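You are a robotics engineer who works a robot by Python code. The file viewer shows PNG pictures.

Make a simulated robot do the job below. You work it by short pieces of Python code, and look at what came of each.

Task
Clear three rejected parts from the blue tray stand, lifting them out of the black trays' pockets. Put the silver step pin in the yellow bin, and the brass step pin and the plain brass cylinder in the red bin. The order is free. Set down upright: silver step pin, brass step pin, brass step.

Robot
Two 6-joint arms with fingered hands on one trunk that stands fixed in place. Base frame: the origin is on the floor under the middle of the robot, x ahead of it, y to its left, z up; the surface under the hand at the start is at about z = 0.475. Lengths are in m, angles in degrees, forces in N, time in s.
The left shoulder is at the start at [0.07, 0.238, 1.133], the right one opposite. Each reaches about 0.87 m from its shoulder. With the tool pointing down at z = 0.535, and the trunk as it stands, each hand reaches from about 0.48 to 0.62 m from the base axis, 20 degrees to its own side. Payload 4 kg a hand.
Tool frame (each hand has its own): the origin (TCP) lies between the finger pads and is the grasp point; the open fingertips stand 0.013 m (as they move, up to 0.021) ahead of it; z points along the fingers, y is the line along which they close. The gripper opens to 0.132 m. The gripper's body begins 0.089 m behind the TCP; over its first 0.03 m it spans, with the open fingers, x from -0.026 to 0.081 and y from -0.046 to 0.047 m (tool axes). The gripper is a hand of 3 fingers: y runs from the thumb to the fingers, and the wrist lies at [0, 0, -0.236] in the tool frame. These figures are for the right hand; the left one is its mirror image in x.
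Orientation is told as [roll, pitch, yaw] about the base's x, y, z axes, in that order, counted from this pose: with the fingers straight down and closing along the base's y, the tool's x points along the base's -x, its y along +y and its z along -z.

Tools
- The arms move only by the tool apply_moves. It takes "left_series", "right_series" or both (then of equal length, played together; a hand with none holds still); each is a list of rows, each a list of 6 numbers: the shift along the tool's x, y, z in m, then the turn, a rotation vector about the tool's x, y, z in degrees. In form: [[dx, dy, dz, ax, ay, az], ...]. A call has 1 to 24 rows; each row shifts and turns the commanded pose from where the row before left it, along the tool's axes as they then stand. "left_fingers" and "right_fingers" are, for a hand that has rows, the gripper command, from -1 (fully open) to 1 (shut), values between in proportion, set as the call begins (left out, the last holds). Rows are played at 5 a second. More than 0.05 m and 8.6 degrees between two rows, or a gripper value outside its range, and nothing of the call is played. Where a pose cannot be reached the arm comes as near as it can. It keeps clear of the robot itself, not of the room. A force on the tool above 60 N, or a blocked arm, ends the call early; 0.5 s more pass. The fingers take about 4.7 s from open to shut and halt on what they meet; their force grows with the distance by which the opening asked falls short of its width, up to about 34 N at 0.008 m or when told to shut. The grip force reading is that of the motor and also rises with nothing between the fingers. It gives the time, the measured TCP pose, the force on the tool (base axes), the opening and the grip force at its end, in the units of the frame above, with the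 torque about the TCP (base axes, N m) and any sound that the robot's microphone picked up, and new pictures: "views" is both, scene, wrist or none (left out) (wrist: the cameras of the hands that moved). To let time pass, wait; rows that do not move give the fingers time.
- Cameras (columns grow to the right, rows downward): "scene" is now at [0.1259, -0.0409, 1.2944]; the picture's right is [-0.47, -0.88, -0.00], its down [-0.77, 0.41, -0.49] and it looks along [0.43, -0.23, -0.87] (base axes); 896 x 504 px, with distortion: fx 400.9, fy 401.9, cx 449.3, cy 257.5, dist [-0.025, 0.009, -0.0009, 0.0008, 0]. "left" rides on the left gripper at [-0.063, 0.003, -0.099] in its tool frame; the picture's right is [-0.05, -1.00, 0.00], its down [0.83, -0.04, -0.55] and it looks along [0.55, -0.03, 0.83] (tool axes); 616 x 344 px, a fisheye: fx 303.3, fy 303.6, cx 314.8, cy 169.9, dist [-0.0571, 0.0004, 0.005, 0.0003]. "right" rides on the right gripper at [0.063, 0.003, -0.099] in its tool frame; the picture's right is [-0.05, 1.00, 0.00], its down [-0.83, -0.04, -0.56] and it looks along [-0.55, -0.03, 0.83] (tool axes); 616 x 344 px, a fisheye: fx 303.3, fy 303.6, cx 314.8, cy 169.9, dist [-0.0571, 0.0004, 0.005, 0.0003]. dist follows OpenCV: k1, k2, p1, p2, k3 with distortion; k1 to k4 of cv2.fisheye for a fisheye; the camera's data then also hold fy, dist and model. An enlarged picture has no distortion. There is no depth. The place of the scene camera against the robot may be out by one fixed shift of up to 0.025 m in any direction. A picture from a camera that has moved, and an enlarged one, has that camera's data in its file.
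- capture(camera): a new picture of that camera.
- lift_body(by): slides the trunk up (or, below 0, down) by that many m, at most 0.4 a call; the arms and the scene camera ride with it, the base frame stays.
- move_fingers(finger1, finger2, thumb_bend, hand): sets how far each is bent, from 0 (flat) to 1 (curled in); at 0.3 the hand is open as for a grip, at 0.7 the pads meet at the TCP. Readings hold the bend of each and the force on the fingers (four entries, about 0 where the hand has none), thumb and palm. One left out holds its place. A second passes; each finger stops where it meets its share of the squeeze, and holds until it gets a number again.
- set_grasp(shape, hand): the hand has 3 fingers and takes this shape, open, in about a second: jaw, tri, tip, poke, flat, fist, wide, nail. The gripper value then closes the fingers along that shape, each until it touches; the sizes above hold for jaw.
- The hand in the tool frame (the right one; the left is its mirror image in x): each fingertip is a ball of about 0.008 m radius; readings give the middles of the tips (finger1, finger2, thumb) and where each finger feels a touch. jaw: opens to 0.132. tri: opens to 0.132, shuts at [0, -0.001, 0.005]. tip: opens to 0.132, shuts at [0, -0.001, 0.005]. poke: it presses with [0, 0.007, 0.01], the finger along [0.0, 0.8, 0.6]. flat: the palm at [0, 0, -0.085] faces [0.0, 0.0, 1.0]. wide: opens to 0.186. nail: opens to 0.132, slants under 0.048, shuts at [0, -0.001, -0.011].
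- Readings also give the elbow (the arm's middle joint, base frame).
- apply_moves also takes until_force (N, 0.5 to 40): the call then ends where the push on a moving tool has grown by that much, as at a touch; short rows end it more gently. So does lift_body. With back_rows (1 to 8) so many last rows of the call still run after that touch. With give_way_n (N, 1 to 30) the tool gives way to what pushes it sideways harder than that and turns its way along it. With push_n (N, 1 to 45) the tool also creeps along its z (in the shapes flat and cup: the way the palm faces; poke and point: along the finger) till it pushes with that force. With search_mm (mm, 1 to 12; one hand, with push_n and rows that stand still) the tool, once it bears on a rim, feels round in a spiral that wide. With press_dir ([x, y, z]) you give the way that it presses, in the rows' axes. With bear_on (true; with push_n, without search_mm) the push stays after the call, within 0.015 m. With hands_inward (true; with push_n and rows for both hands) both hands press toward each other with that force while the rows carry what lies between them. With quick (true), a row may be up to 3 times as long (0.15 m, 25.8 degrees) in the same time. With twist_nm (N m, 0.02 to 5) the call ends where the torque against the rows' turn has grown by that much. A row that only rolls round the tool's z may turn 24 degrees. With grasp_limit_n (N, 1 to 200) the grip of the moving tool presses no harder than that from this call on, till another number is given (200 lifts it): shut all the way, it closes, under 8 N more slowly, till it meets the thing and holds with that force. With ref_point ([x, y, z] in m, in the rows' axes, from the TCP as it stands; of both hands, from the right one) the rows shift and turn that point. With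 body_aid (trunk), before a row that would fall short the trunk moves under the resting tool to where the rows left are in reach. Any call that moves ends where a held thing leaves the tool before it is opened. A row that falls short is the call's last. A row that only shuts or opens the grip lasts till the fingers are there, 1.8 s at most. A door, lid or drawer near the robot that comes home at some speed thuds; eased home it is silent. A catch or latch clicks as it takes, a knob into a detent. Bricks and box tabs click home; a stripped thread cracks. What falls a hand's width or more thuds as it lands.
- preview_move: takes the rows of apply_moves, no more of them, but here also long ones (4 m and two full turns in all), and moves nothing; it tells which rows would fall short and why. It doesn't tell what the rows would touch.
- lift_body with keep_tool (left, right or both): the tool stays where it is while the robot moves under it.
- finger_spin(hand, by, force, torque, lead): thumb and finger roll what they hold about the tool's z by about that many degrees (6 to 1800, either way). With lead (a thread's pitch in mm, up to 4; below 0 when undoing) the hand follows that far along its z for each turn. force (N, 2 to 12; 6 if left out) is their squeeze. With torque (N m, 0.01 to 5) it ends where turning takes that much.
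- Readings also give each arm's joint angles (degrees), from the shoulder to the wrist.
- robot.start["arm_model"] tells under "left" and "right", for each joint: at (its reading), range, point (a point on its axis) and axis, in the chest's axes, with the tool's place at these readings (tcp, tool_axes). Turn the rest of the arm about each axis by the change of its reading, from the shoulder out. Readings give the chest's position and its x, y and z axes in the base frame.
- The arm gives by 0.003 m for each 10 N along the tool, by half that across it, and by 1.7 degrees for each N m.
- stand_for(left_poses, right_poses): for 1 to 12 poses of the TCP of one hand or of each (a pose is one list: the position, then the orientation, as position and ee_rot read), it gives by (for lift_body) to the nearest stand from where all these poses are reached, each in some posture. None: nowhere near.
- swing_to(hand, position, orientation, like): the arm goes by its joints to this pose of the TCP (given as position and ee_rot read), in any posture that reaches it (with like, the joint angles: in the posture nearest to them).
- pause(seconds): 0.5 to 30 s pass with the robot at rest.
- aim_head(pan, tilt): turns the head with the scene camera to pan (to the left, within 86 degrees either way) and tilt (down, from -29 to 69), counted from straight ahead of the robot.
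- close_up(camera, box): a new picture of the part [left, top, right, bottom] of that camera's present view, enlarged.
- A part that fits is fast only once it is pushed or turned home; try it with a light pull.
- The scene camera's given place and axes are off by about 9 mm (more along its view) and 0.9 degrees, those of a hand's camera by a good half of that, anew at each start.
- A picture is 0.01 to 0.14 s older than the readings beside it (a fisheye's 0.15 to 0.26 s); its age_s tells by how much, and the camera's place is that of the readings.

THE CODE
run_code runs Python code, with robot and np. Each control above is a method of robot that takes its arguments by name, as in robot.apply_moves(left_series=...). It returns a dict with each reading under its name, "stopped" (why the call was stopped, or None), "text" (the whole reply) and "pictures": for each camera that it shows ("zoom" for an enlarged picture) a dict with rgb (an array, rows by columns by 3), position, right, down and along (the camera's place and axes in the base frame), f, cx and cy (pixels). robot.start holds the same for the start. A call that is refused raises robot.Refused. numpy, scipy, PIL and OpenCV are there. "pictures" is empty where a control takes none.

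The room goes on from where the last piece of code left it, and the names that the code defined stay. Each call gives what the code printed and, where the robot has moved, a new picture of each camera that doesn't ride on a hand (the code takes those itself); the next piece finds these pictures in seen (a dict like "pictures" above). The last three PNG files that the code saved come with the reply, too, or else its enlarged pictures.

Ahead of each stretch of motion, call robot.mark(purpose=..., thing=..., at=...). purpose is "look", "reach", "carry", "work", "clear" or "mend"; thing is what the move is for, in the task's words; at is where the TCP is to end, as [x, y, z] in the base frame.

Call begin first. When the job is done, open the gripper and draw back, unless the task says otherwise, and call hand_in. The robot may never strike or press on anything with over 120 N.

Request:
begin()

```text
The code runs in /workdir/runs/start0.
t: 0.0
left_position: [0.4331, 0.2376, 0.6873]
left_ee_rot: [0.0, 0.1, 0.1]
left_wrist_force: [0.4, 0.1, 0.5]
left_moment: [0.0, -0.01, -0.01]
left_finger_gap: 0.1319
left_gripper_force: 0.0
left_shape: jaw
left_bend: [0.3, 0.3, 0.3]
left_finger forces: [0.0, 0.0, 0.0, 0.0, 0.0, 0.0]
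left_fingertips: [[-0.0119, 0.0741, 0.0052], [0.012, 0.0746, 0.0049], [0.0001, -0.0748, 0.004]]
left_joint angles: [5.9, 0.0, 0.0, 109.3, 0.0, -115.2, 90.0]
left_elbow: [0.1335, 0.2376, 0.8173]
right_position: [0.3181, -0.3949, 0.688]
right_ee_rot: [0.0, 0.1, 0.2]
right_wrist_force: [-0.3, 0.3, 0.1]
right_moment: [-0.01, 0.03, 0.02]
right_finger_gap: 0.1321
right_gripper_force: 0.1
right_shape: jaw
right_bend: [0.3, 0.3, 0.3]
right_finger forces: [0.1, 0.1, 0.1, 0.0, 0.0, 0.0]
right_fingertips: [[0.0122, 0.0739, 0.0051], [-0.0121, 0.0733, 0.005], [-0.0001, -0.0753, 0.0043]]
right_joint angles: [-25.4, 62.8, 0.0, 122.4, 54.3, -81.9, -61.3]
right_elbow: [0.0365, -0.5236, 0.9891]
trunk travel left (down, up): [-0.579, 0.361]
chest position: [0.0007, -0.0007, 1.1324]
chest axes: [[1.0, 0.0004, -0.0015], [-0.0004, 1.0, 0.0009], [0.0015, -0.0009, 1.0]]
head pan, tilt: [-28.3, 60.9]
at 0 s; pictures: scene
```

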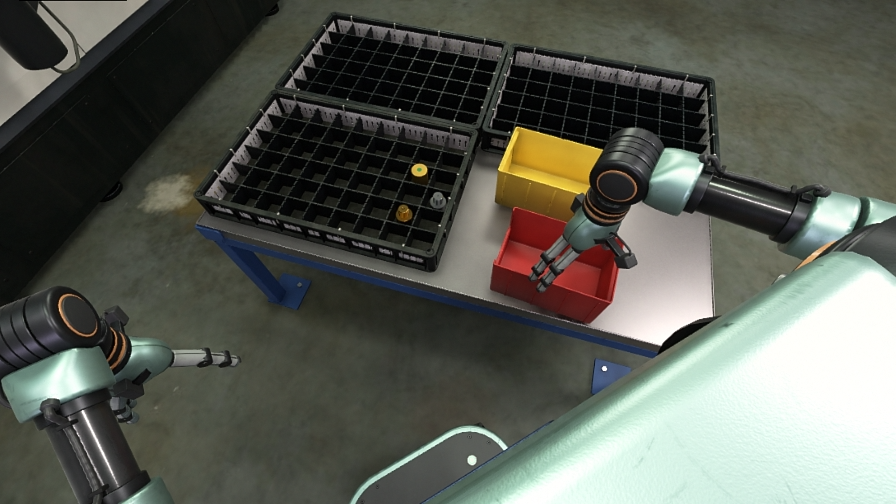

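```python
print(robot.start.keys())
print(robot.start['arm_model'])
p=robot.start['pictures']['scene']
print({k:v for k,v in p.items() if k!='rgb'})
z=robot.close_up(camera='scene',box=[380,150,470,240])
print(z['text'])
z1=z['pictures']['zoom']
print({k:v for k,v in z1.items() if k!='rgb'}, z1['rgb'].shape)
z=robot.close_up(camera='scene',box=[460,110,680,330])
z2=z['pictures']['zoom']
z=robot.close_up(camera='scene',box=[180,0,520,290])
z3=z['pictures']['zoom']
```

```text
dict_keys(['stopped', 'text', 't', 'left_position', 'left_ee_rot', 'left_wrist_force', 'left_moment', 'left_finger_gap', 'left_gripper_force', 'left_shape', 'left_bend', 'left_finger forces', 'left_fingertips', 'left_joint angles', 'left_elbow', 'right_position', 'right_ee_rot', 'right_wrist_force', 'right_moment', 'right_finger_gap', 'right_gripper_force', 'right_shape', 'right_bend', 'right_finger forces', 'right_fingertips', 'right_joint angles', 'right_elbow', 'trunk travel left (down, up)', 'chest position', 'chest axes', 'head pan, tilt', 'pictures', 'arm_model'])
{'left': {'at': [5.95, 0.0, 0.0, 109.35, 0.0, -115.19, 90.0], 'range': [[-66.0, 170.0], [-23.0, 147.0], [0.0, 0.0], [2.0, 144.0], [-164.0, 164.0], [-115.0, 115.0], [-172.0, 172.0]], 'point': [[0.0683, 0.1689, 0.0004], [0.0683, 0.2387, 0.0003], [0.0784, 0.2386, -0.0953], [0.1317, 0.2384, -0.3153], [0.2358, 0.2384, -0.2991], [0.4296, 0.2385, -0.2071], [0.4297, 0.2385, -0.2621]], 'axis': [[0.0, -1.0, 0.0009], [0.9945, 0.0001, 0.1051], [0.0, 0.0, 0.0], [0.0, -1.0, 0.0008], [-0.9035, -0.0004, -0.4287], [0.0, -1.0, 0.0008], [-0.0033, 0.0008, 1.0]], 'slides': [False, False, False, False, False, False, False], 'tcp': [0.4303, 0.2383, -0.4434], 'tool_axes': [[-1.0, 0.0, -0.0033], [0.0, 1.0, -0.0008], [0.0033, -0.0008, -1.0]]}, 'right': {'at':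 [-25.36, 62.81, 0.0, 122.35, 54.28, -81.9, -61.32], 'range': [[-66.0, 170.0], [-23.0, 147.0], [0.0, 0.0], [2.0, 144.0], [-164.0, 164.0], [-115.0, 115.0], [-172.0, 172.0]], 'point': [[0.0683, -0.1669, 0.0007], [0.0683, -0.2367, 0.0007], [0.0495, -0.3222, -0.0389], [0.0328, -0.5219, -0.1442], [0.13, -0.4964, -0.1756], [0.3163, -0.3943, -0.2056], [0.3164, -0.3943, -0.2606]], 'axis': [[0.0, -1.0, 0.0009], [-0.9043, 0.0004, 0.4269], [0.0, 0.0, 0.0], [0.3797, -0.4562, 0.8048], [0.8683, 0.4759, -0.1399], [0.4808, -0.8768, 0.0016], [0.0016, -0.0009, -1.0]], 'slides': [False, False, False, False, False, False, False], 'tcp': [0.3167, -0.3945, -0.442], 'tool_axes': [[-1.0, -0.001, -0.0016], [-0.001, 1.0, -0.0009], [0.0016, -0.0009, -1.0]]}}
{'position': array([ 0.1259, -0.0409,  1.2944]), 'right': array([-4.738e-01, -8.806e-01, -1.000e-04]), 'down': array([-0.7699,  0.4143, -0.4853]), 'along': array([ 0.4274, -0.2299, -0.8743]), 'f': 400.9, 'cx': 449.3, 'cy': 257.5, 'fy': 401.9, 'dist': array([-0.025 ,  0.009 , -0.0009,  0.0008,  0.    ]), 'model': 'radial', 'age_s': 0.018}
5.61 times; it has an f, cx and cy of its own
{'position': array([ 0.1259, -0.0409,  1.2944]), 'right': array([-4.738e-01, -8.806e-01, -1.000e-04]), 'down': array([-0.7699,  0.4143, -0.4853]), 'along': array([ 0.4274, -0.2299, -0.8743]), 'f': 2250.8, 'cx': 584.9, 'cy': 603.3, 'age_s': 0.018} (506, 896, 3)
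at 0 s; pictures: 002_zoom.png, 003_zoom.png, 004_zoom.png
```

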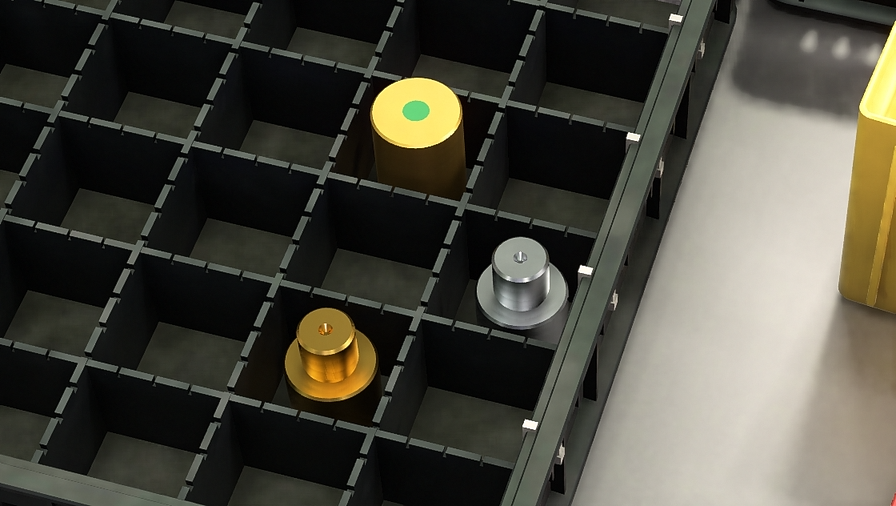

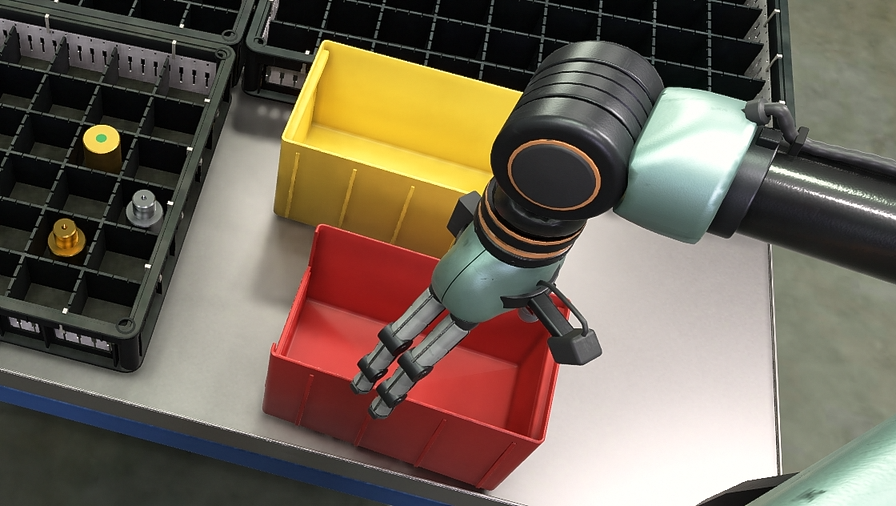

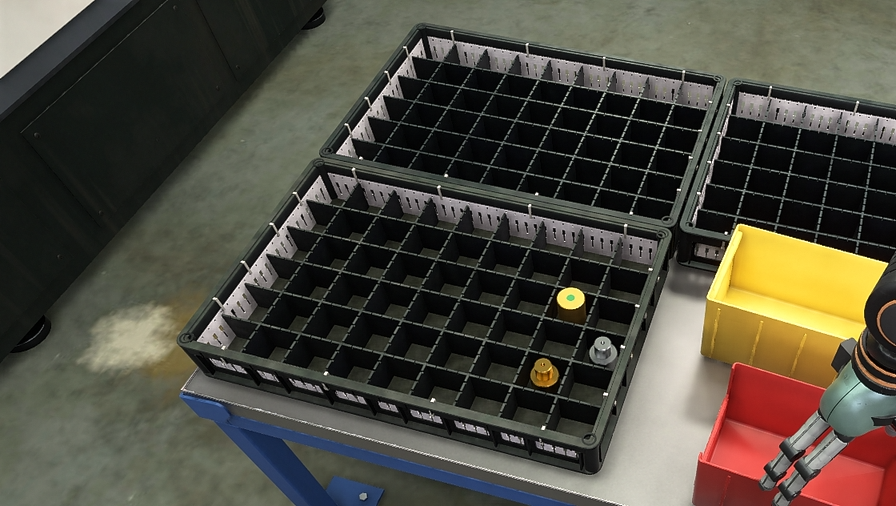

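```python
from PIL import Image
import cv2
def save(p,name,scale=1):
    im=Image.fromarray(np.asarray(p['rgb']).astype(np.uint8))
    if scale!=1: im=im.resize((int(im.width*scale),int(im.height*scale)),Image.LANCZOS)
    im.save(name)
def meta(p): return {k:v for k,v in p.items() if k!='rgb'}
r0=robot.capture(camera='right')['pictures']['right']
l0=robot.capture(camera='left')['pictures']['left']
save(r0,'r0.png',2); save(l0,'l0.png',2)
print(meta(r0)); print(meta(l0))
```

```text
{'position': array([ 0.2568, -0.3928,  0.7874]), 'right': array([5.130e-02, 9.987e-01, 7.000e-04]), 'down': array([ 0.8315, -0.0431,  0.5539]), 'along': array([ 0.5533, -0.0278, -0.8326]), 'f': 303.3, 'cx': 314.8, 'cy': 169.9, 'fy': 303.6, 'dist': array([-0.0571,  0.0004,  0.005 ,  0.0003]), 'model': 'fisheye', 'age_s': 0.197}
{'position': array([0.4946, 0.2395, 0.7869]), 'right': array([ 5.290e-02, -9.986e-01, -2.000e-04]), 'down': array([-0.8307, -0.0442,  0.555 ]), 'along': array([-0.5543, -0.0292, -0.8318]), 'f': 303.3, 'cx': 314.8, 'cy': 169.9, 'fy': 303.6, 'dist': array([-0.0571,  0.0004,  0.005 ,  0.0003]), 'model': 'fisheye', 'age_s': 0.219}
at 0 s; pictures: r0.png, l0.png
```

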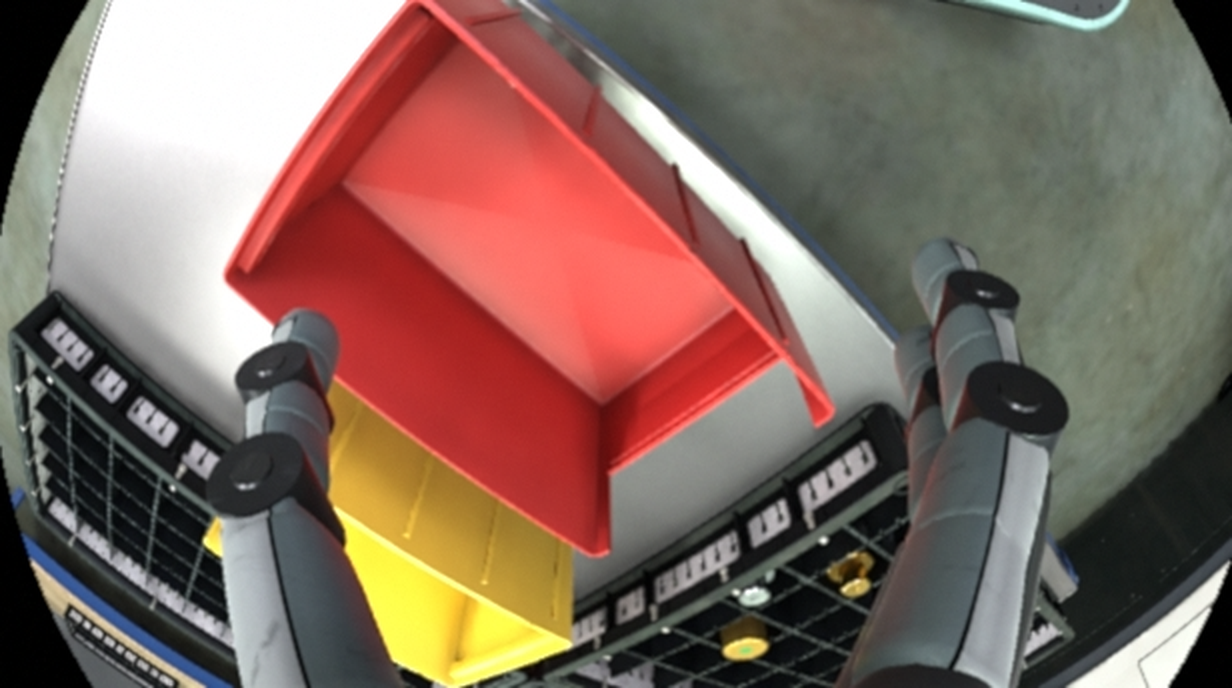

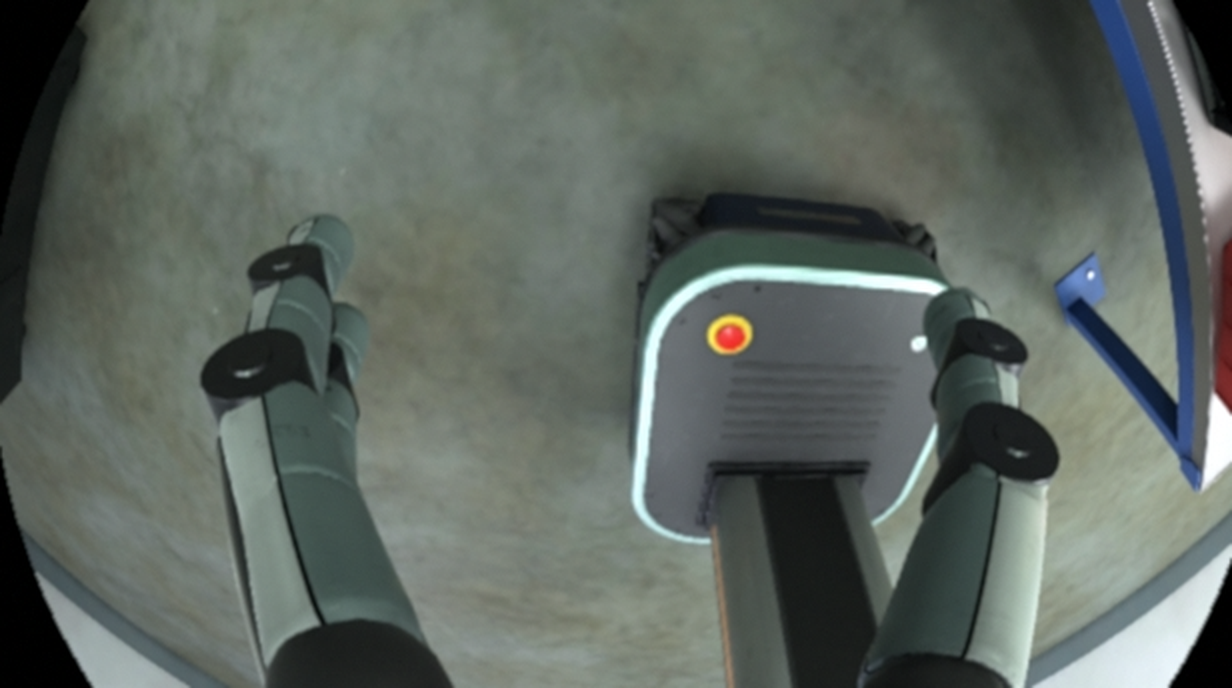

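```python
def axes(p):
    R=np.stack([p['right'],p['down'],p['along']],1).astype(float)
    u,s,vt=np.linalg.svd(R); return u@vt
def ray(p,u,v):
    f=p['f']; fy=p.get('fy',f)
    K=np.array([[f,0,p['cx']],[0,fy,p['cy']],[0,0,1.]])
    pt=np.array([[[u,v]]],float)
    if p.get('model')=='fisheye':
        x,y=cv2.fisheye.undistortPoints(pt,K,np.array(p['dist'],float))[0,0]
    elif p.get('model')=='radial':
        x,y=cv2.undistortPoints(pt,K,np.array(p['dist'],float))[0,0]
    else: x,y=(u-p['cx'])/f,(v-p['cy'])/fy
    d=axes(p)@np.array([x,y,1.]); return np.array(p['position'],float),d/np.linalg.norm(d)
def onz(p,u,v,z):
    o,d=ray(p,u,v); return o+d*(z-o[2])/d[2]
def proj(p,P):
    P=np.atleast_2d(P).astype(float)
    c=(P-p['position'])@axes(p)
    f=p['f']; fy=p.get('fy',f)
    K=np.array([[f,0,p['cx']],[0,fy,p['cy']],[0,0,1.]])
    if p.get('model')=='fisheye':
        return cv2.fisheye.projectPoints(c[:,None,:],np.zeros(3),np.zeros(3),K,np.array(p['dist'],float))[0][:,0]
    d=np.array(p['dist'],float) if p.get('model')=='radial' else np.zeros(5)
    return cv2.projectPoints(c,np.zeros(3),np.zeros(3),K,d)[0][:,0]
def tri(*rays):
    A=np.zeros((3,3));b=np.zeros(3)
    for o,d in rays:
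        M=np.eye(3)-np.outer(d,d);A+=M;b+=M@o
    P=np.linalg.solve(A,b)
    return P,[float(np.linalg.norm(np.cross(P-o,d))) for o,d in rays]
np.set_printoptions(precision=4,suppress=True)
zr1=robot.close_up(camera='right',box=[340,255,460,340])['pictures']['zoom']
print(meta(zr1))
zr2=robot.close_up(camera='right',box=[90,0,440,290])['pictures']['zoom']
print(meta(zr2))
zr3=robot.close_up(camera='right',box=[160,200,330,344])['pictures']['zoom']
print(meta(zr3))
```

```text
{'position': array([ 0.2568, -0.3928,  0.7874]), 'right': array([0.0513, 0.9987, 0.0007]), 'down': array([ 0.8315, -0.0431,  0.5539]), 'along': array([ 0.5533, -0.0278, -0.8326]), 'f': 1155.8, 'cx': -99.4, 'cy': -278.2, 'age_s': 0.197}
{'position': array([ 0.2568, -0.3928,  0.7874]), 'right': array([0.0513, 0.9987, 0.0007]), 'down': array([ 0.8315, -0.0431,  0.5539]), 'along': array([ 0.5533, -0.0278, -0.8326]), 'f': 362.6, 'cx': 428.7, 'cy': 367.2, 'age_s': 0.197}
{'position': array([ 0.2568, -0.3928,  0.7874]), 'right': array([0.0513, 0.9987, 0.0007]), 'down': array([ 0.8315, -0.0431,  0.5539]), 'along': array([ 0.5533, -0.0278, -0.8326]), 'f': 837.4, 'cx': 567.5, 'cy': -52.9, 'age_s': 0.197}
at 0 s; pictures: 007_zoom.png, 008_zoom.png, 009_zoom.png
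```

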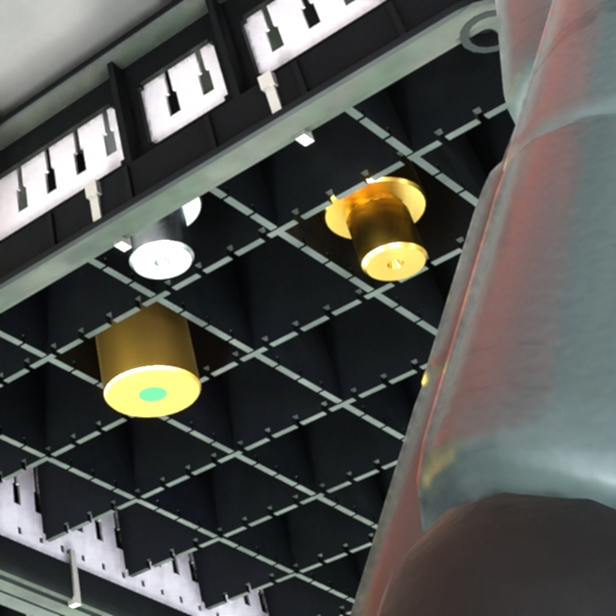

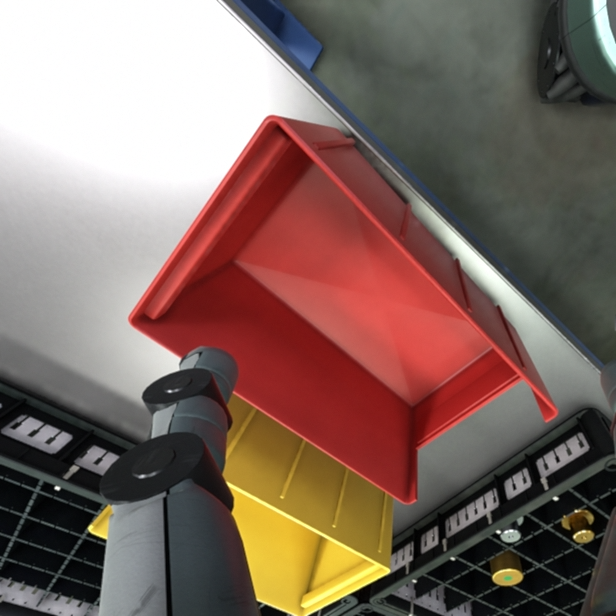

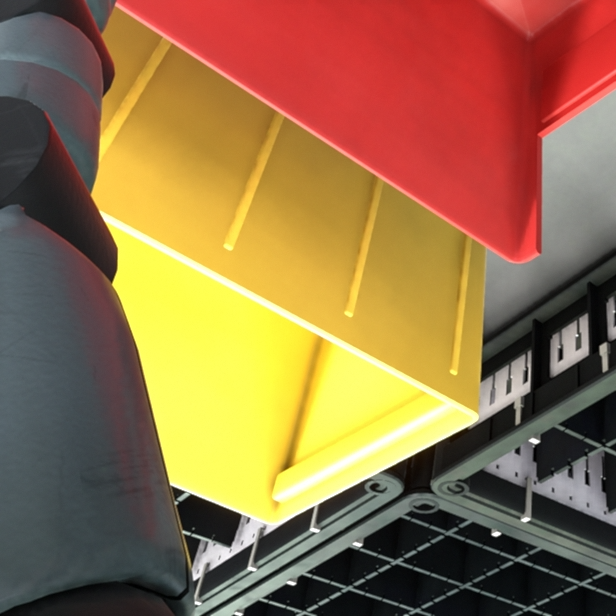

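```python
pairs={'cyl':((z1,416,110.5),(zr1,152.5,394.5)),
'silver':((z1,520.5,257),(zr1,161,261.5)),
'brass':((z1,325.5,328.5),(zr1,395,263.5)),
'clip1':((z1,585,270),(zr1,122,246)),
'clip2':((z1,530,425),(zr1,305,140)),
'gridA':((z1,463,204),(zr1,157,298)),
'gridB':((z1,419,314),(zr1,274,233)),
'gridC':((z1,371,432),(zr1,413,157)),
'red_NR':((z2,541,441),(zr2,272,118)),
'red_NL':((z2,275,346),(zr2,551,418)),
'red_FL':((z2,320,227),(zr2,410,502)),
'red_floorFL':((z2,305,298),(zr2,413,406)),
'red_floorFR':((z2,519,364),(zr2,234,261)),
'yel_NL':((z2,283,139),(zr3,476,418)),
'yel_FL':((z2,325,42),(zr3,272,523)),
}
for k,(a,b) in pairs.items():
    print(k,*tri(ray(*a),ray(*b)))
for nm,uv in {'tableedge1':(0,372),'tableedge2':(480,497),'red base NL':(264,410),'red base NR':(490,490),'yel base NL':(275,212),'tray base':(135,371)}.items():
    print(nm,onz(z2,*uv,0.475))
```

```text
cyl [ 0.7622 -0.3041  0.5327] [0.011743477583459085, 0.01174347758345908]
silver [ 0.6706 -0.3074  0.5291] [0.010957569499278688, 0.010957569499278548]
brass [ 0.6785 -0.2176  0.5274] [0.011145223806512693, 0.01114522380651269]
clip1 [ 0.6449 -0.3251  0.5384] [0.010838771391791471, 0.010838771391791584]
clip2 [ 0.5889 -0.2676  0.5365] [0.010613202091169914, 0.010613202091170075]
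gridA [ 0.7173 -0.3031  0.5168] [0.011189509481601296, 0.01118950948160132]
gridB [ 0.6758 -0.26    0.5145] [0.011871709724872979, 0.011871709724872939]
gridC [ 0.6323 -0.2146  0.5131] [0.011381867535957928, 0.011381867535957844]
red_NR [ 0.2483 -0.482   0.5358] [0.00015742465433077544, 0.00015742465433062126]
red_NL [ 0.4293 -0.3101  0.5871] [0.008333422226304591, 0.00833342222630457]
red_FL [ 0.513  -0.415   0.5935] [0.00872434101053208, 0.008724341010532289]
red_floorFL [ 0.5164 -0.4182  0.4617] [0.009663283176805391, 0.00966328317680531]
red_floorFR [ 0.3606 -0.6047  0.3975] [0.0070470171686991415, 0.00704701716869925]
yel_NL [ 0.6204 -0.4427  0.5943] [0.010006368092157159, 0.010006368092157353]
yel_FL [ 0.7082 -0.551   0.5983] [0.01008834446261208, 0.010088344462612028]
tableedge1 [ 0.5736 -0.0882  0.475 ]
tableedge2 [ 0.2407 -0.431   0.475 ]
red base NL [ 0.4124 -0.2996  0.475 ]
red base NR [ 0.2417 -0.4435  0.475 ]
yel base NL [ 0.6127 -0.4348  0.475 ]
tray base [ 0.5105 -0.2079  0.475 ]
at 0 s; pictures: none, as the robot has not moved
```

```python
zs_rt=robot.close_up(camera='scene',box=[500,225,584,309])['pictures']['zoom']
zs_lt=robot.close_up(camera='scene',box=[150,320,250,404])['pictures']['zoom']
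from scipy.spatial.transform import Rotation as Rot
R0=np.diag([-1.,1,-1])
def Rtool(e): return Rot.from_euler('xyz',e,degrees=True).as_matrix()@R0
def eul(R): return Rot.from_matrix(R@R0.T).as_euler('xyz',degrees=True)
S=robot.start
def tips(r,h='right'):
    return np.array(r[h+'_position'])+np.array(r[h+'_fingertips'])@Rtool(r[h+'_ee_rot']).T
def draw(p,pts,name,rad=None,col=(255,0,255)):
    im=np.ascontiguousarray(p['rgb']).astype(np.uint8).copy()
    for P,uv in zip(pts,proj(p,pts)):
        r=3 if rad is None else int(rad*p['f']/((P-p['position'])@p['along']))
        cv2.circle(im,(int(round(uv[0])),int(round(uv[1]))),r,col,1)
    Image.fromarray(im).save(name)
draw(zs_rt,tips(S),'a.png',0.008); draw(zs_lt,tips(S,'left'),'b.png',0.008)
print(proj(zs_rt,tips(S)),proj(zs_lt,tips(S,'left')))
zr_t=robot.close_up(camera='right',box=[100,90,540,230])['pictures']['zoom']
draw(zr_t,tips(S),'c.png',0.008);print(proj(zr_t,tips(S)))
```

```text
[[465.9282 346.1249]
 [418.2654 277.2119]
 [857.0641  94.7826]] [[ 89.4275 420.1458]
 [100.1085 509.7082]
 [695.5838 180.7554]]
[[506.4913 264.7498]
 [485.8404 322.3387]
 [103.394  315.2221]]
at 0 s; pictures: a.png, b.png, c.png
```

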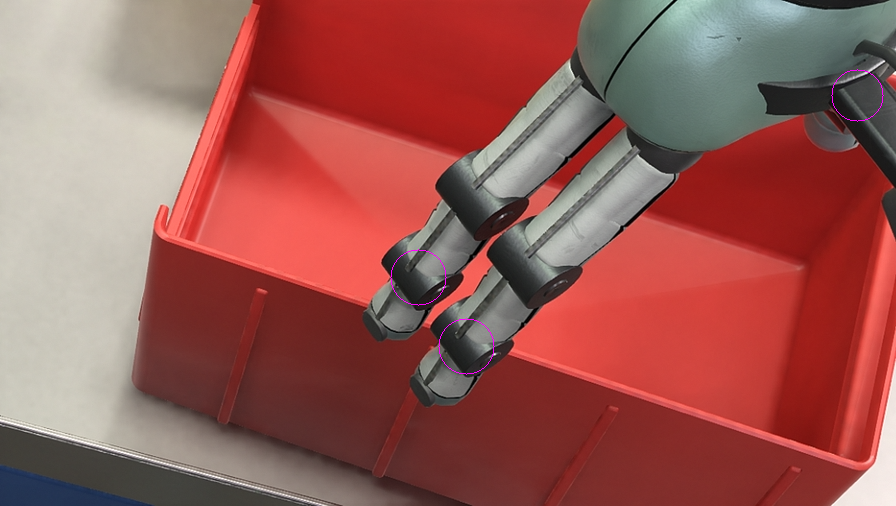

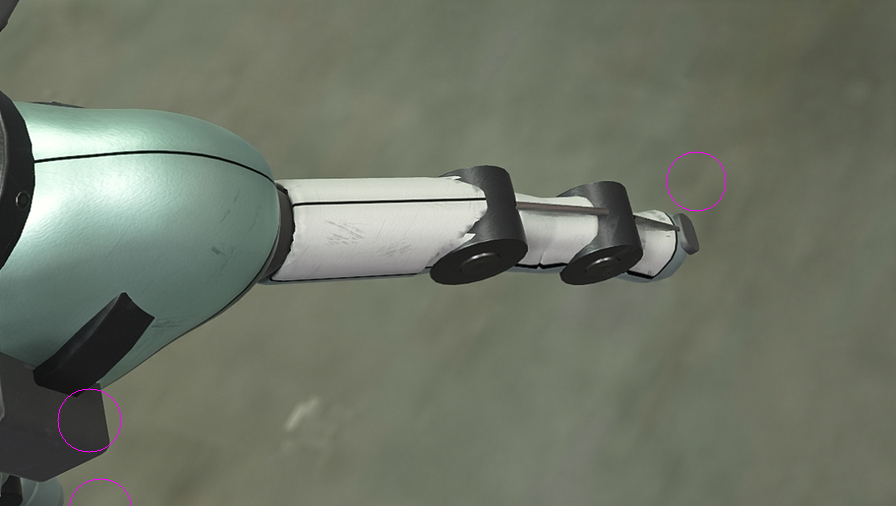

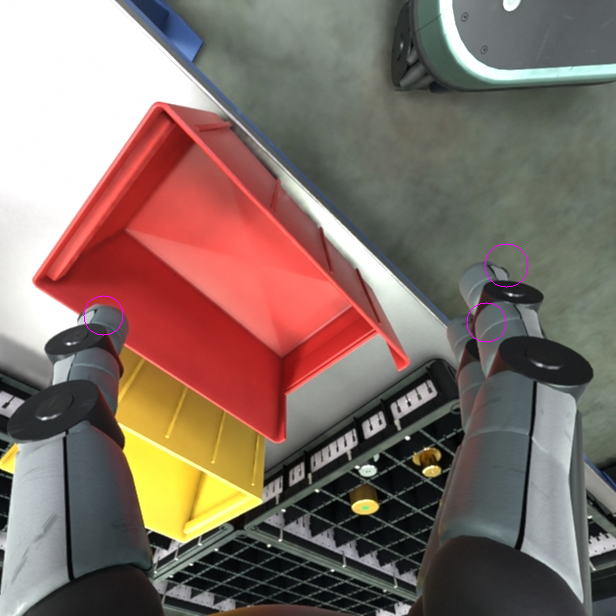

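```python
zr_f=robot.close_up(camera='right',box=[425,105,525,205])['pictures']['zoom']
zr_th=robot.close_up(camera='right',box=[110,130,190,210])['pictures']['zoom']
print(meta(zr_f),meta(zr_th))
print(proj(zr_f,tips(S)),proj(zr_th,tips(S)))
zs_y=robot.close_up(camera='scene',box=[480,115,620,225])['pictures']['zoom']
```

```text
{'position': array([ 0.2568, -0.3928,  0.7874]), 'right': array([0.0513, 0.9987, 0.0007]), 'down': array([ 0.8315, -0.0431,  0.5539]), 'along': array([ 0.5533, -0.0278, -0.8326]), 'f': 1223.6, 'cx': -469.9, 'cy': 386.2, 'age_s': 0.197} {'position': array([ 0.2568, -0.3928,  0.7874]), 'right': array([0.0513, 0.9987, 0.0007]), 'down': array([ 0.8315, -0.0431,  0.5539]), 'along': array([ 0.5533, -0.0278, -0.8326]), 'f': 1545.9, 'cx': 1297.9, 'cy': 307.1, 'age_s': 0.197}
[[  339.5191   163.7438]
 [  260.1085   385.1952]
 [-1210.5434   357.829 ]] [[2320.5226   26.0482]
 [2220.195   305.8306]
 [ 362.1688  271.256 ]]
at 0 s; pictures: 013_zoom.png, 014_zoom.png, 015_zoom.png
```

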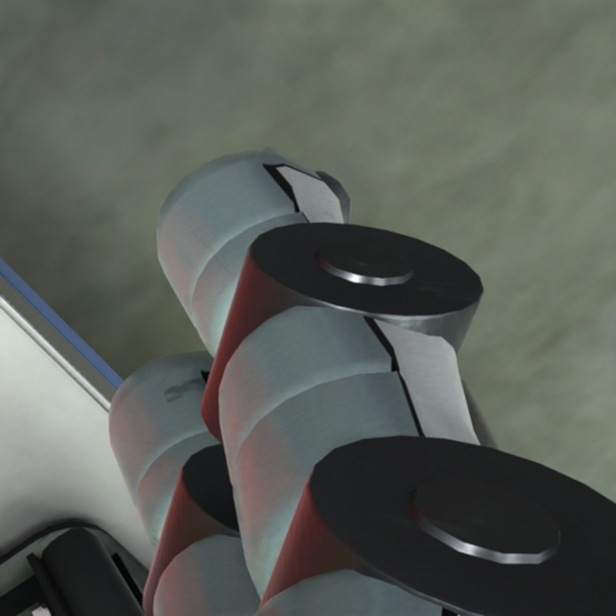

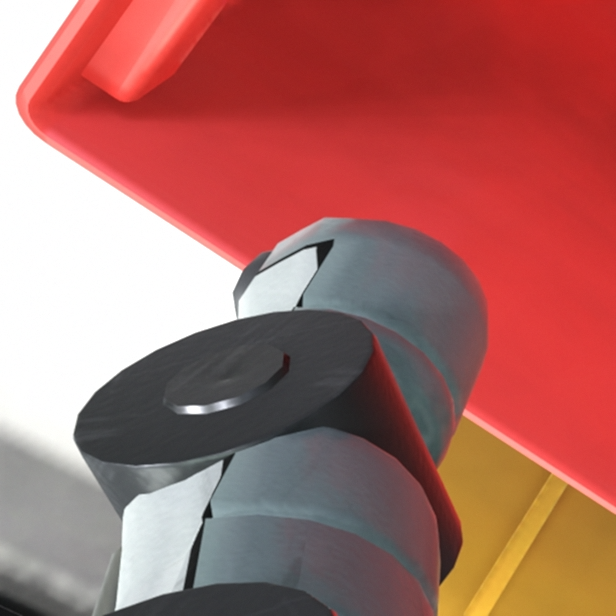

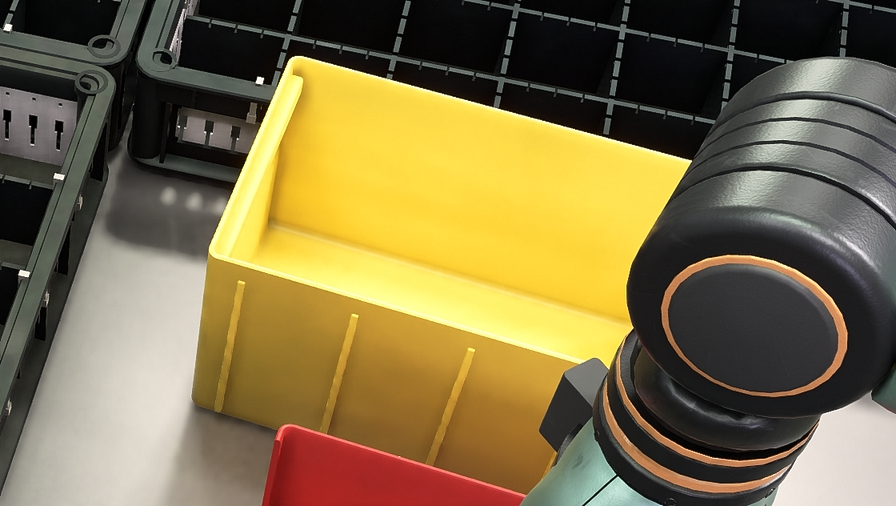

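```python
from scipy.optimize import least_squares
def kind(p): return 'scene' if p.get('cam','')=='scene' else p.get('cam','right')
for q in [p,z1,z2,z3,zs_rt,zs_lt,zs_y]: q['cam']='scene'
for q in [r0,zr1,zr2,zr3,zr_t,zr_f,zr_th]: q['cam']='right'
COR={'scene':np.zeros(6),'right':np.zeros(6)}
def cor(p,C=None):
    C=COR if C is None else C
    c=C[p['cam']]; R=axes(p); q=dict(p)
    q['position']=p['position']+R@c[:3]
    R2=R@Rot.from_rotvec(c[3:]).as_matrix()
    q['right'],q['down'],q['along']=R2.T
    return q
def camdir(p,u,v):
    o,d=ray(p,u,v); return axes(p).T@d
T=tips(S);TL=tips(S,'left')
known=[(zr_f,255,234,T[0],0.0007),(zr_f,196,427,T[1],0.0007),(zr_th,371,317,T[2],0.0007),
(zs_rt,441,378,T[0],0.001),(zs_rt,393,311,T[1],0.001),(zs_rt,831,127,T[2],0.001),(zs_lt,655,249,TL[2],0.001),(zs_lt,33,510,TL[1],0.002)]
obs={k:[a,b] for k,(a,b) in pairs.items() if k not in('red_NR','red_floorFR','red_floorFL')}
sig={k:0.0004 for k in obs}
for k in ['red_NL','red_FL','yel_NL','yel_FL']: sig[k]=0.002
obs['red_NR']=[(zs_rt,868,468),(zr2,272,118)]; sig['red_NR']=0.002
obs['red_floorFL']=[(zs_rt,251,89),(zr2,413,406)]; sig['red_floorFL']=0.002
obs['red_floorFR']=[(zs_rt,808,264),(zr2,234,261)]; sig['red_floorFR']=0.002
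obs['ring1']=[(zs_y,92,82),(zr3,453,488)]; sig['ring1']=0.001
obs['ring2']=[(zs_y,104,45),(zr3,423,504)]; sig['ring2']=0.001
obs['ring3']=[(zs_y,160,60),(zr3,380,485)]; sig['ring3']=0.001
obs['rib1']=[(zs_y,241,283),(zr3,454,373)]; sig['rib1']=0.001
obs['rib2']=[(zs_y,355,316),(zr3,350,314)]; sig['rib2']=0.001
obs['rib3']=[(zs_y,472,350),(zr3,229,248)]; sig['rib3']=0.001
obs['clip3']=[(zs_y,59,177),(zr3,535,439)]; sig['clip3']=0.001
same=[(['ring1','ring2','ring3'],0.001),(['clip1','clip2','clip3'],0.0005),(['gridA','gridB','gridC'],0.0003),(['rib1','rib2','rib3'],0.0005),(['red_NR','red_NL','red_FL','yel_NL','yel_FL'],0.002)]
def BA(extra=None,verbose=True):
    names=list(obs)
    P0=np.array([tri(*[ray(cor(o[0]),o[1],o[2]) for o in obs[k]])[0] for k in names])
    pre=lambda o:(o[0]['cam'],np.array(o[0]['position']),axes(o[0]),camdir(*o[:3]))
    KO=[pre(o)+(o[3],o[4]) for o in known]
    OO=[[pre(o) for o in obs[k]] for k in names]
    def res(x):
        C={'scene':x[:6],'right':x[6:12]}; P=x[12:].reshape(-1,3)
        RC={k:Rot.from_rotvec(v[3:]).as_matrix() for k,v in C.items()}
        r=[x[:3]/0.015,x[3:6]/np.radians(0.7),x[6:9]/0.004,x[9:12]/np.radians(0.4)]
        def e(cam,pos,R,d,X):
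            Xc=RC[cam].T@(R.T@(X-pos)-C[cam][:3]); return np.cross(Xc,d)
        for cam,pos,R,d,X,s in KO: r.append(e(cam,pos,R,d,X)/s)
        for k,oo,X in zip(names,OO,P):
            for o in oo: r.append(e(*o,X)/sig[k])
        D=dict(zip(names,P))
        for ks,s in same:
            zz=np.array([D[k][2] for k in ks]); r.append((zz-zz.mean())/s)
        if extra: r.append(extra(C,D))
        return np.concatenate(r)
    sol=least_squares(res,np.r_[COR['scene'],COR['right'],P0.ravel()],loss='soft_l1',x_scale=0.001)
    COR['scene']=sol.x[:6];COR['right']=sol.x[6:12]
    cov=np.linalg.inv(sol.jac.T@sol.jac); sd=np.sqrt(np.diag(cov))
    D=dict(zip(names,sol.x[12:].reshape(-1,3)))
    if verbose:
        print('cost',sol.cost)
        for c in COR: print(c,COR[c][:3],np.degrees(COR[c][3:]))
        for i,k in enumerate(names): print(k,D[k],sd[12+3*i:15+3*i],np.round(tri(*[ray(cor(o[0]),o[1],o[2]) for o in obs[k]])[1],4))
        for o in known:
            oo,d=ray(cor(o[0]),o[1],o[2]); print(np.round(np.linalg.norm(np.cross(o[3]-oo,d)),4),end=' ')
    return D
D=BA()
```

```text
cost 21.87502011944211
scene [ 0.0042 -0.0051  0.0049] [0.4876 0.3431 0.4373]
right [ 0.0028 -0.0038 -0.0069] [ 0.2538  0.1261 -0.2032]
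cyl [ 0.7535 -0.3081  0.5431] [0.0038 0.002  0.0033] [0. 0.]
silver [ 0.6623 -0.3111  0.5402] [0.0029 0.0017 0.0028] [0.0001 0.0001]
brass [ 0.6681 -0.223   0.5402] [0.0029 0.0016 0.0031] [0.0003 0.0003]
clip1 [ 0.6373 -0.3284  0.549 ] [0.0027 0.0016 0.0026] [0. 0.]
clip2 [ 0.58   -0.2719  0.5492] [0.0021 0.0013 0.0025] [0. 0.]
gridA [ 0.709  -0.307   0.5273] [0.0034 0.0019 0.003 ] [0.0003 0.0003]
gridB [ 0.6661 -0.2646  0.5272] [0.003  0.0017 0.003 ] [0.0005 0.0005]
gridC [ 0.6218 -0.2202  0.5271] [0.0026 0.0015 0.003 ] [0.0002 0.0002]
red_NL [ 0.4223 -0.3131  0.6002] [0.0023 0.0017 0.0028] [0.0007 0.0007]
red_FL [ 0.5103 -0.4178  0.5999] [0.0031 0.0021 0.003 ] [0.0005 0.0005]
yel_NL [ 0.6186 -0.4463  0.5998] [0.004  0.0025 0.0029] [0.0004 0.0004]
yel_FL [ 0.7117 -0.5581  0.6   ] [0.0052 0.0036 0.003 ] [0.0007 0.0007]
red_NR [ 0.2423 -0.4573  0.5998] [0.0017 0.0023 0.0033] [0.0005 0.0005]
red_floorFL [ 0.5047 -0.4191  0.4811] [0.0046 0.0027 0.0065] [0.0005 0.0005]
red_floorFR [ 0.3323 -0.551   0.4989] [0.0106 0.0228 0.0385] [0.0002 0.0002]
ring1 [ 0.7949 -0.4842  0.5488] [0.0052 0.0031 0.0035] [0.0001 0.0001]
ring2 [ 0.8171 -0.5055  0.5485] [0.0055 0.0033 0.0035] [0. 0.]
ring3 [ 0.7914 -0.5277  0.5484] [0.0053 0.0034 0.0035] [0.0002 0.0002]
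rib1 [ 0.6035 -0.4556  0.5881] [0.0031 0.002  0.0023] [0.0002 0.0002]
rib2 [ 0.5585 -0.493   0.5881] [0.0028 0.0021 0.0023] [0.0001 0.0001]
rib3 [ 0.5138 -0.5308  0.5882] [0.0026 0.0023 0.0024] [0.0001 0.0001]
clip3 [ 0.7405 -0.4312  0.5491] [0.0041 0.0025 0.0026] [0.0003 0.0003]
0.001 0.0004 0.0005 0.001 0.0004 0.0007 0.0029 0.0169
at 0 s; pictures: none, as the robot has not moved
```

```python
known.pop(-1)
D=BA()
zp={}
for k,box in {'cyl':[399,155,439,190],'silver':[418,183,458,218],'brass':[384,196,424,231]}.items():
    q=robot.close_up(camera='scene',box=box)['pictures']['zoom']; q['cam']='scene'; zp[k]=q
    print(k,meta(q))
def crop(p,c,w,s):
    im=Image.fromarray(p['rgb'].astype(np.uint8))
    x0,y0=int(c[0]-w),int(c[1]-w)
    return np.array(im.crop((x0,y0,x0+2*w,y0+2*w)).resize((2*w*s,2*w*s),Image.BICUBIC)),(x0,y0,s)
def circ(c,r,z,n=60):
    a=np.linspace(0,2*np.pi,n); return np.c_[c[0]+r*np.cos(a),c[1]+r*np.sin(a),np.full(n,z)]
def over(im,tf,p,P,col=(255,0,255)):
    uv=proj(cor(p),P); uv=(uv-np.array(tf[:2])+0.5)*tf[2]-0.5
    for u,v in uv: cv2.circle(im,(int(round(u)),int(round(v))),1,col,-1)
rows=[]
for pp in (z1,zr1):
    row=[]
    for k in ('cyl','silver','brass'):
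        c=proj(cor(pp),D[k]-[0,0,0.015])[0]
        im,tf=crop(pp,c,75,3)
        if k=='cyl':
            over(im,tf,pp,circ(D[k],0.02,D[k][2]-0.001))
        else:
            over(im,tf,pp,circ(D[k],0.012,D[k][2]-0.001));over(im,tf,pp,circ(D[k],0.02,D[k][2]-0.024))
        row.append(im)
    rows.append(np.hstack(row))
Image.fromarray(np.vstack(rows)).save('a.png')
```

```text
cost 10.055759611152178
scene [ 0.0042 -0.0079  0.0052] [0.32   0.356  0.6572]
right [ 0.0028 -0.0039 -0.0068] [ 0.265   0.1485 -0.0622]
cyl [ 0.7524 -0.3089  0.5437] [0.0036 0.0018 0.0033] [0. 0.]
silver [ 0.6615 -0.3116  0.5407] [0.0028 0.0016 0.0028] [0.0001 0.0001]
brass [ 0.6677 -0.2237  0.5408] [0.0028 0.0014 0.0031] [0.0003 0.0003]
clip1 [ 0.6365 -0.3289  0.5495] [0.0025 0.0015 0.0025] [0. 0.]
clip2 [ 0.5797 -0.2723  0.5496] [0.0021 0.0012 0.0025] [0. 0.]
gridA [ 0.7081 -0.3077  0.5279] [0.0033 0.0018 0.003 ] [0.0003 0.0003]
gridB [ 0.6655 -0.2652  0.5278] [0.0029 0.0015 0.0029] [0.0005 0.0005]
gridC [ 0.6215 -0.2208  0.5277] [0.0025 0.0013 0.0029] [0.0002 0.0002]
red_NL [ 0.4222 -0.3132  0.6004] [0.0023 0.0017 0.0028] [0.0007 0.0007]
red_FL [ 0.5096 -0.4179  0.6002] [0.003  0.0021 0.0029] [0.0004 0.0004]
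yel_NL [ 0.6174 -0.4465  0.6   ] [0.0038 0.0025 0.0029] [0.0004 0.0004]
yel_FL [ 0.7096 -0.5581  0.6003] [0.0048 0.0036 0.003 ] [0.0007 0.0007]
red_NR [ 0.242  -0.4568  0.6   ] [0.0017 0.0023 0.0032] [0.0005 0.0005]
red_floorFL [ 0.5039 -0.4189  0.4816] [0.0045 0.0027 0.0064] [0.0003 0.0003]
red_floorFR [ 0.3315 -0.5503  0.4991] [0.0105 0.0228 0.0386] [0.0001 0.0001]
ring1 [ 0.7926 -0.4845  0.5495] [0.0047 0.003  0.0034] [0.0002 0.0002]
ring2 [ 0.8145 -0.5057  0.5491] [0.0049 0.0033 0.0034] [0. 0.]
ring3 [ 0.7889 -0.5277  0.5491] [0.0047 0.0034 0.0034] [0.0002 0.0002]
rib1 [ 0.6022 -0.4557  0.5885] [0.0029 0.002  0.0023] [0.0002 0.0002]
rib2 [ 0.5572 -0.4929  0.5885] [0.0026 0.0021 0.0023] [0.0001 0.0001]
rib3 [ 0.5124 -0.5304  0.5886] [0.0023 0.0023 0.0023] [0.0001 0.0001]
clip3 [ 0.7389 -0.4317  0.5496] [0.0037 0.0024 0.0026] [0.0002 0.0002]
0.0011 0.0003 0.0007 0.0013 0.0006 0.001 0.0007 cyl {'position': array([ 0.1259, -0.0409,  1.2944]), 'right': array([-0.4738, -0.8806, -0.0001]), 'down': array([-0.7699,  0.4143, -0.4853]), 'along': array([ 0.4274, -0.2299, -0.8743]), 'f': 5791.5, 'cx': 886.7, 'cy': 1478.5, 'age_s': 0.018, 'cam': 'scene'}
silver {'position': array([ 0.1259, -0.0409,  1.2944]), 'right': array([-0.4738, -0.8806, -0.0001]), 'down': array([-0.7699,  0.4143, -0.4853]), 'along': array([ 0.4274, -0.2299, -0.8743]), 'f': 5791.5, 'cx': 611.9, 'cy': 1074.3, 'age_s': 0.018, 'cam': 'scene'}
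brass {'position': array([ 0.1259, -0.0409,  1.2944]), 'right': array([-0.4738, -0.8806, -0.0001]), 'down': array([-0.7699,  0.4143, -0.4853]), 'along': array([ 0.4274, -0.2299, -0.8743]), 'f': 5791.5, 'cx': 1103.2, 'cy': 887.1, 'age_s': 0.018, 'cam': 'scene'}
at 0 s; pictures: a.png
```

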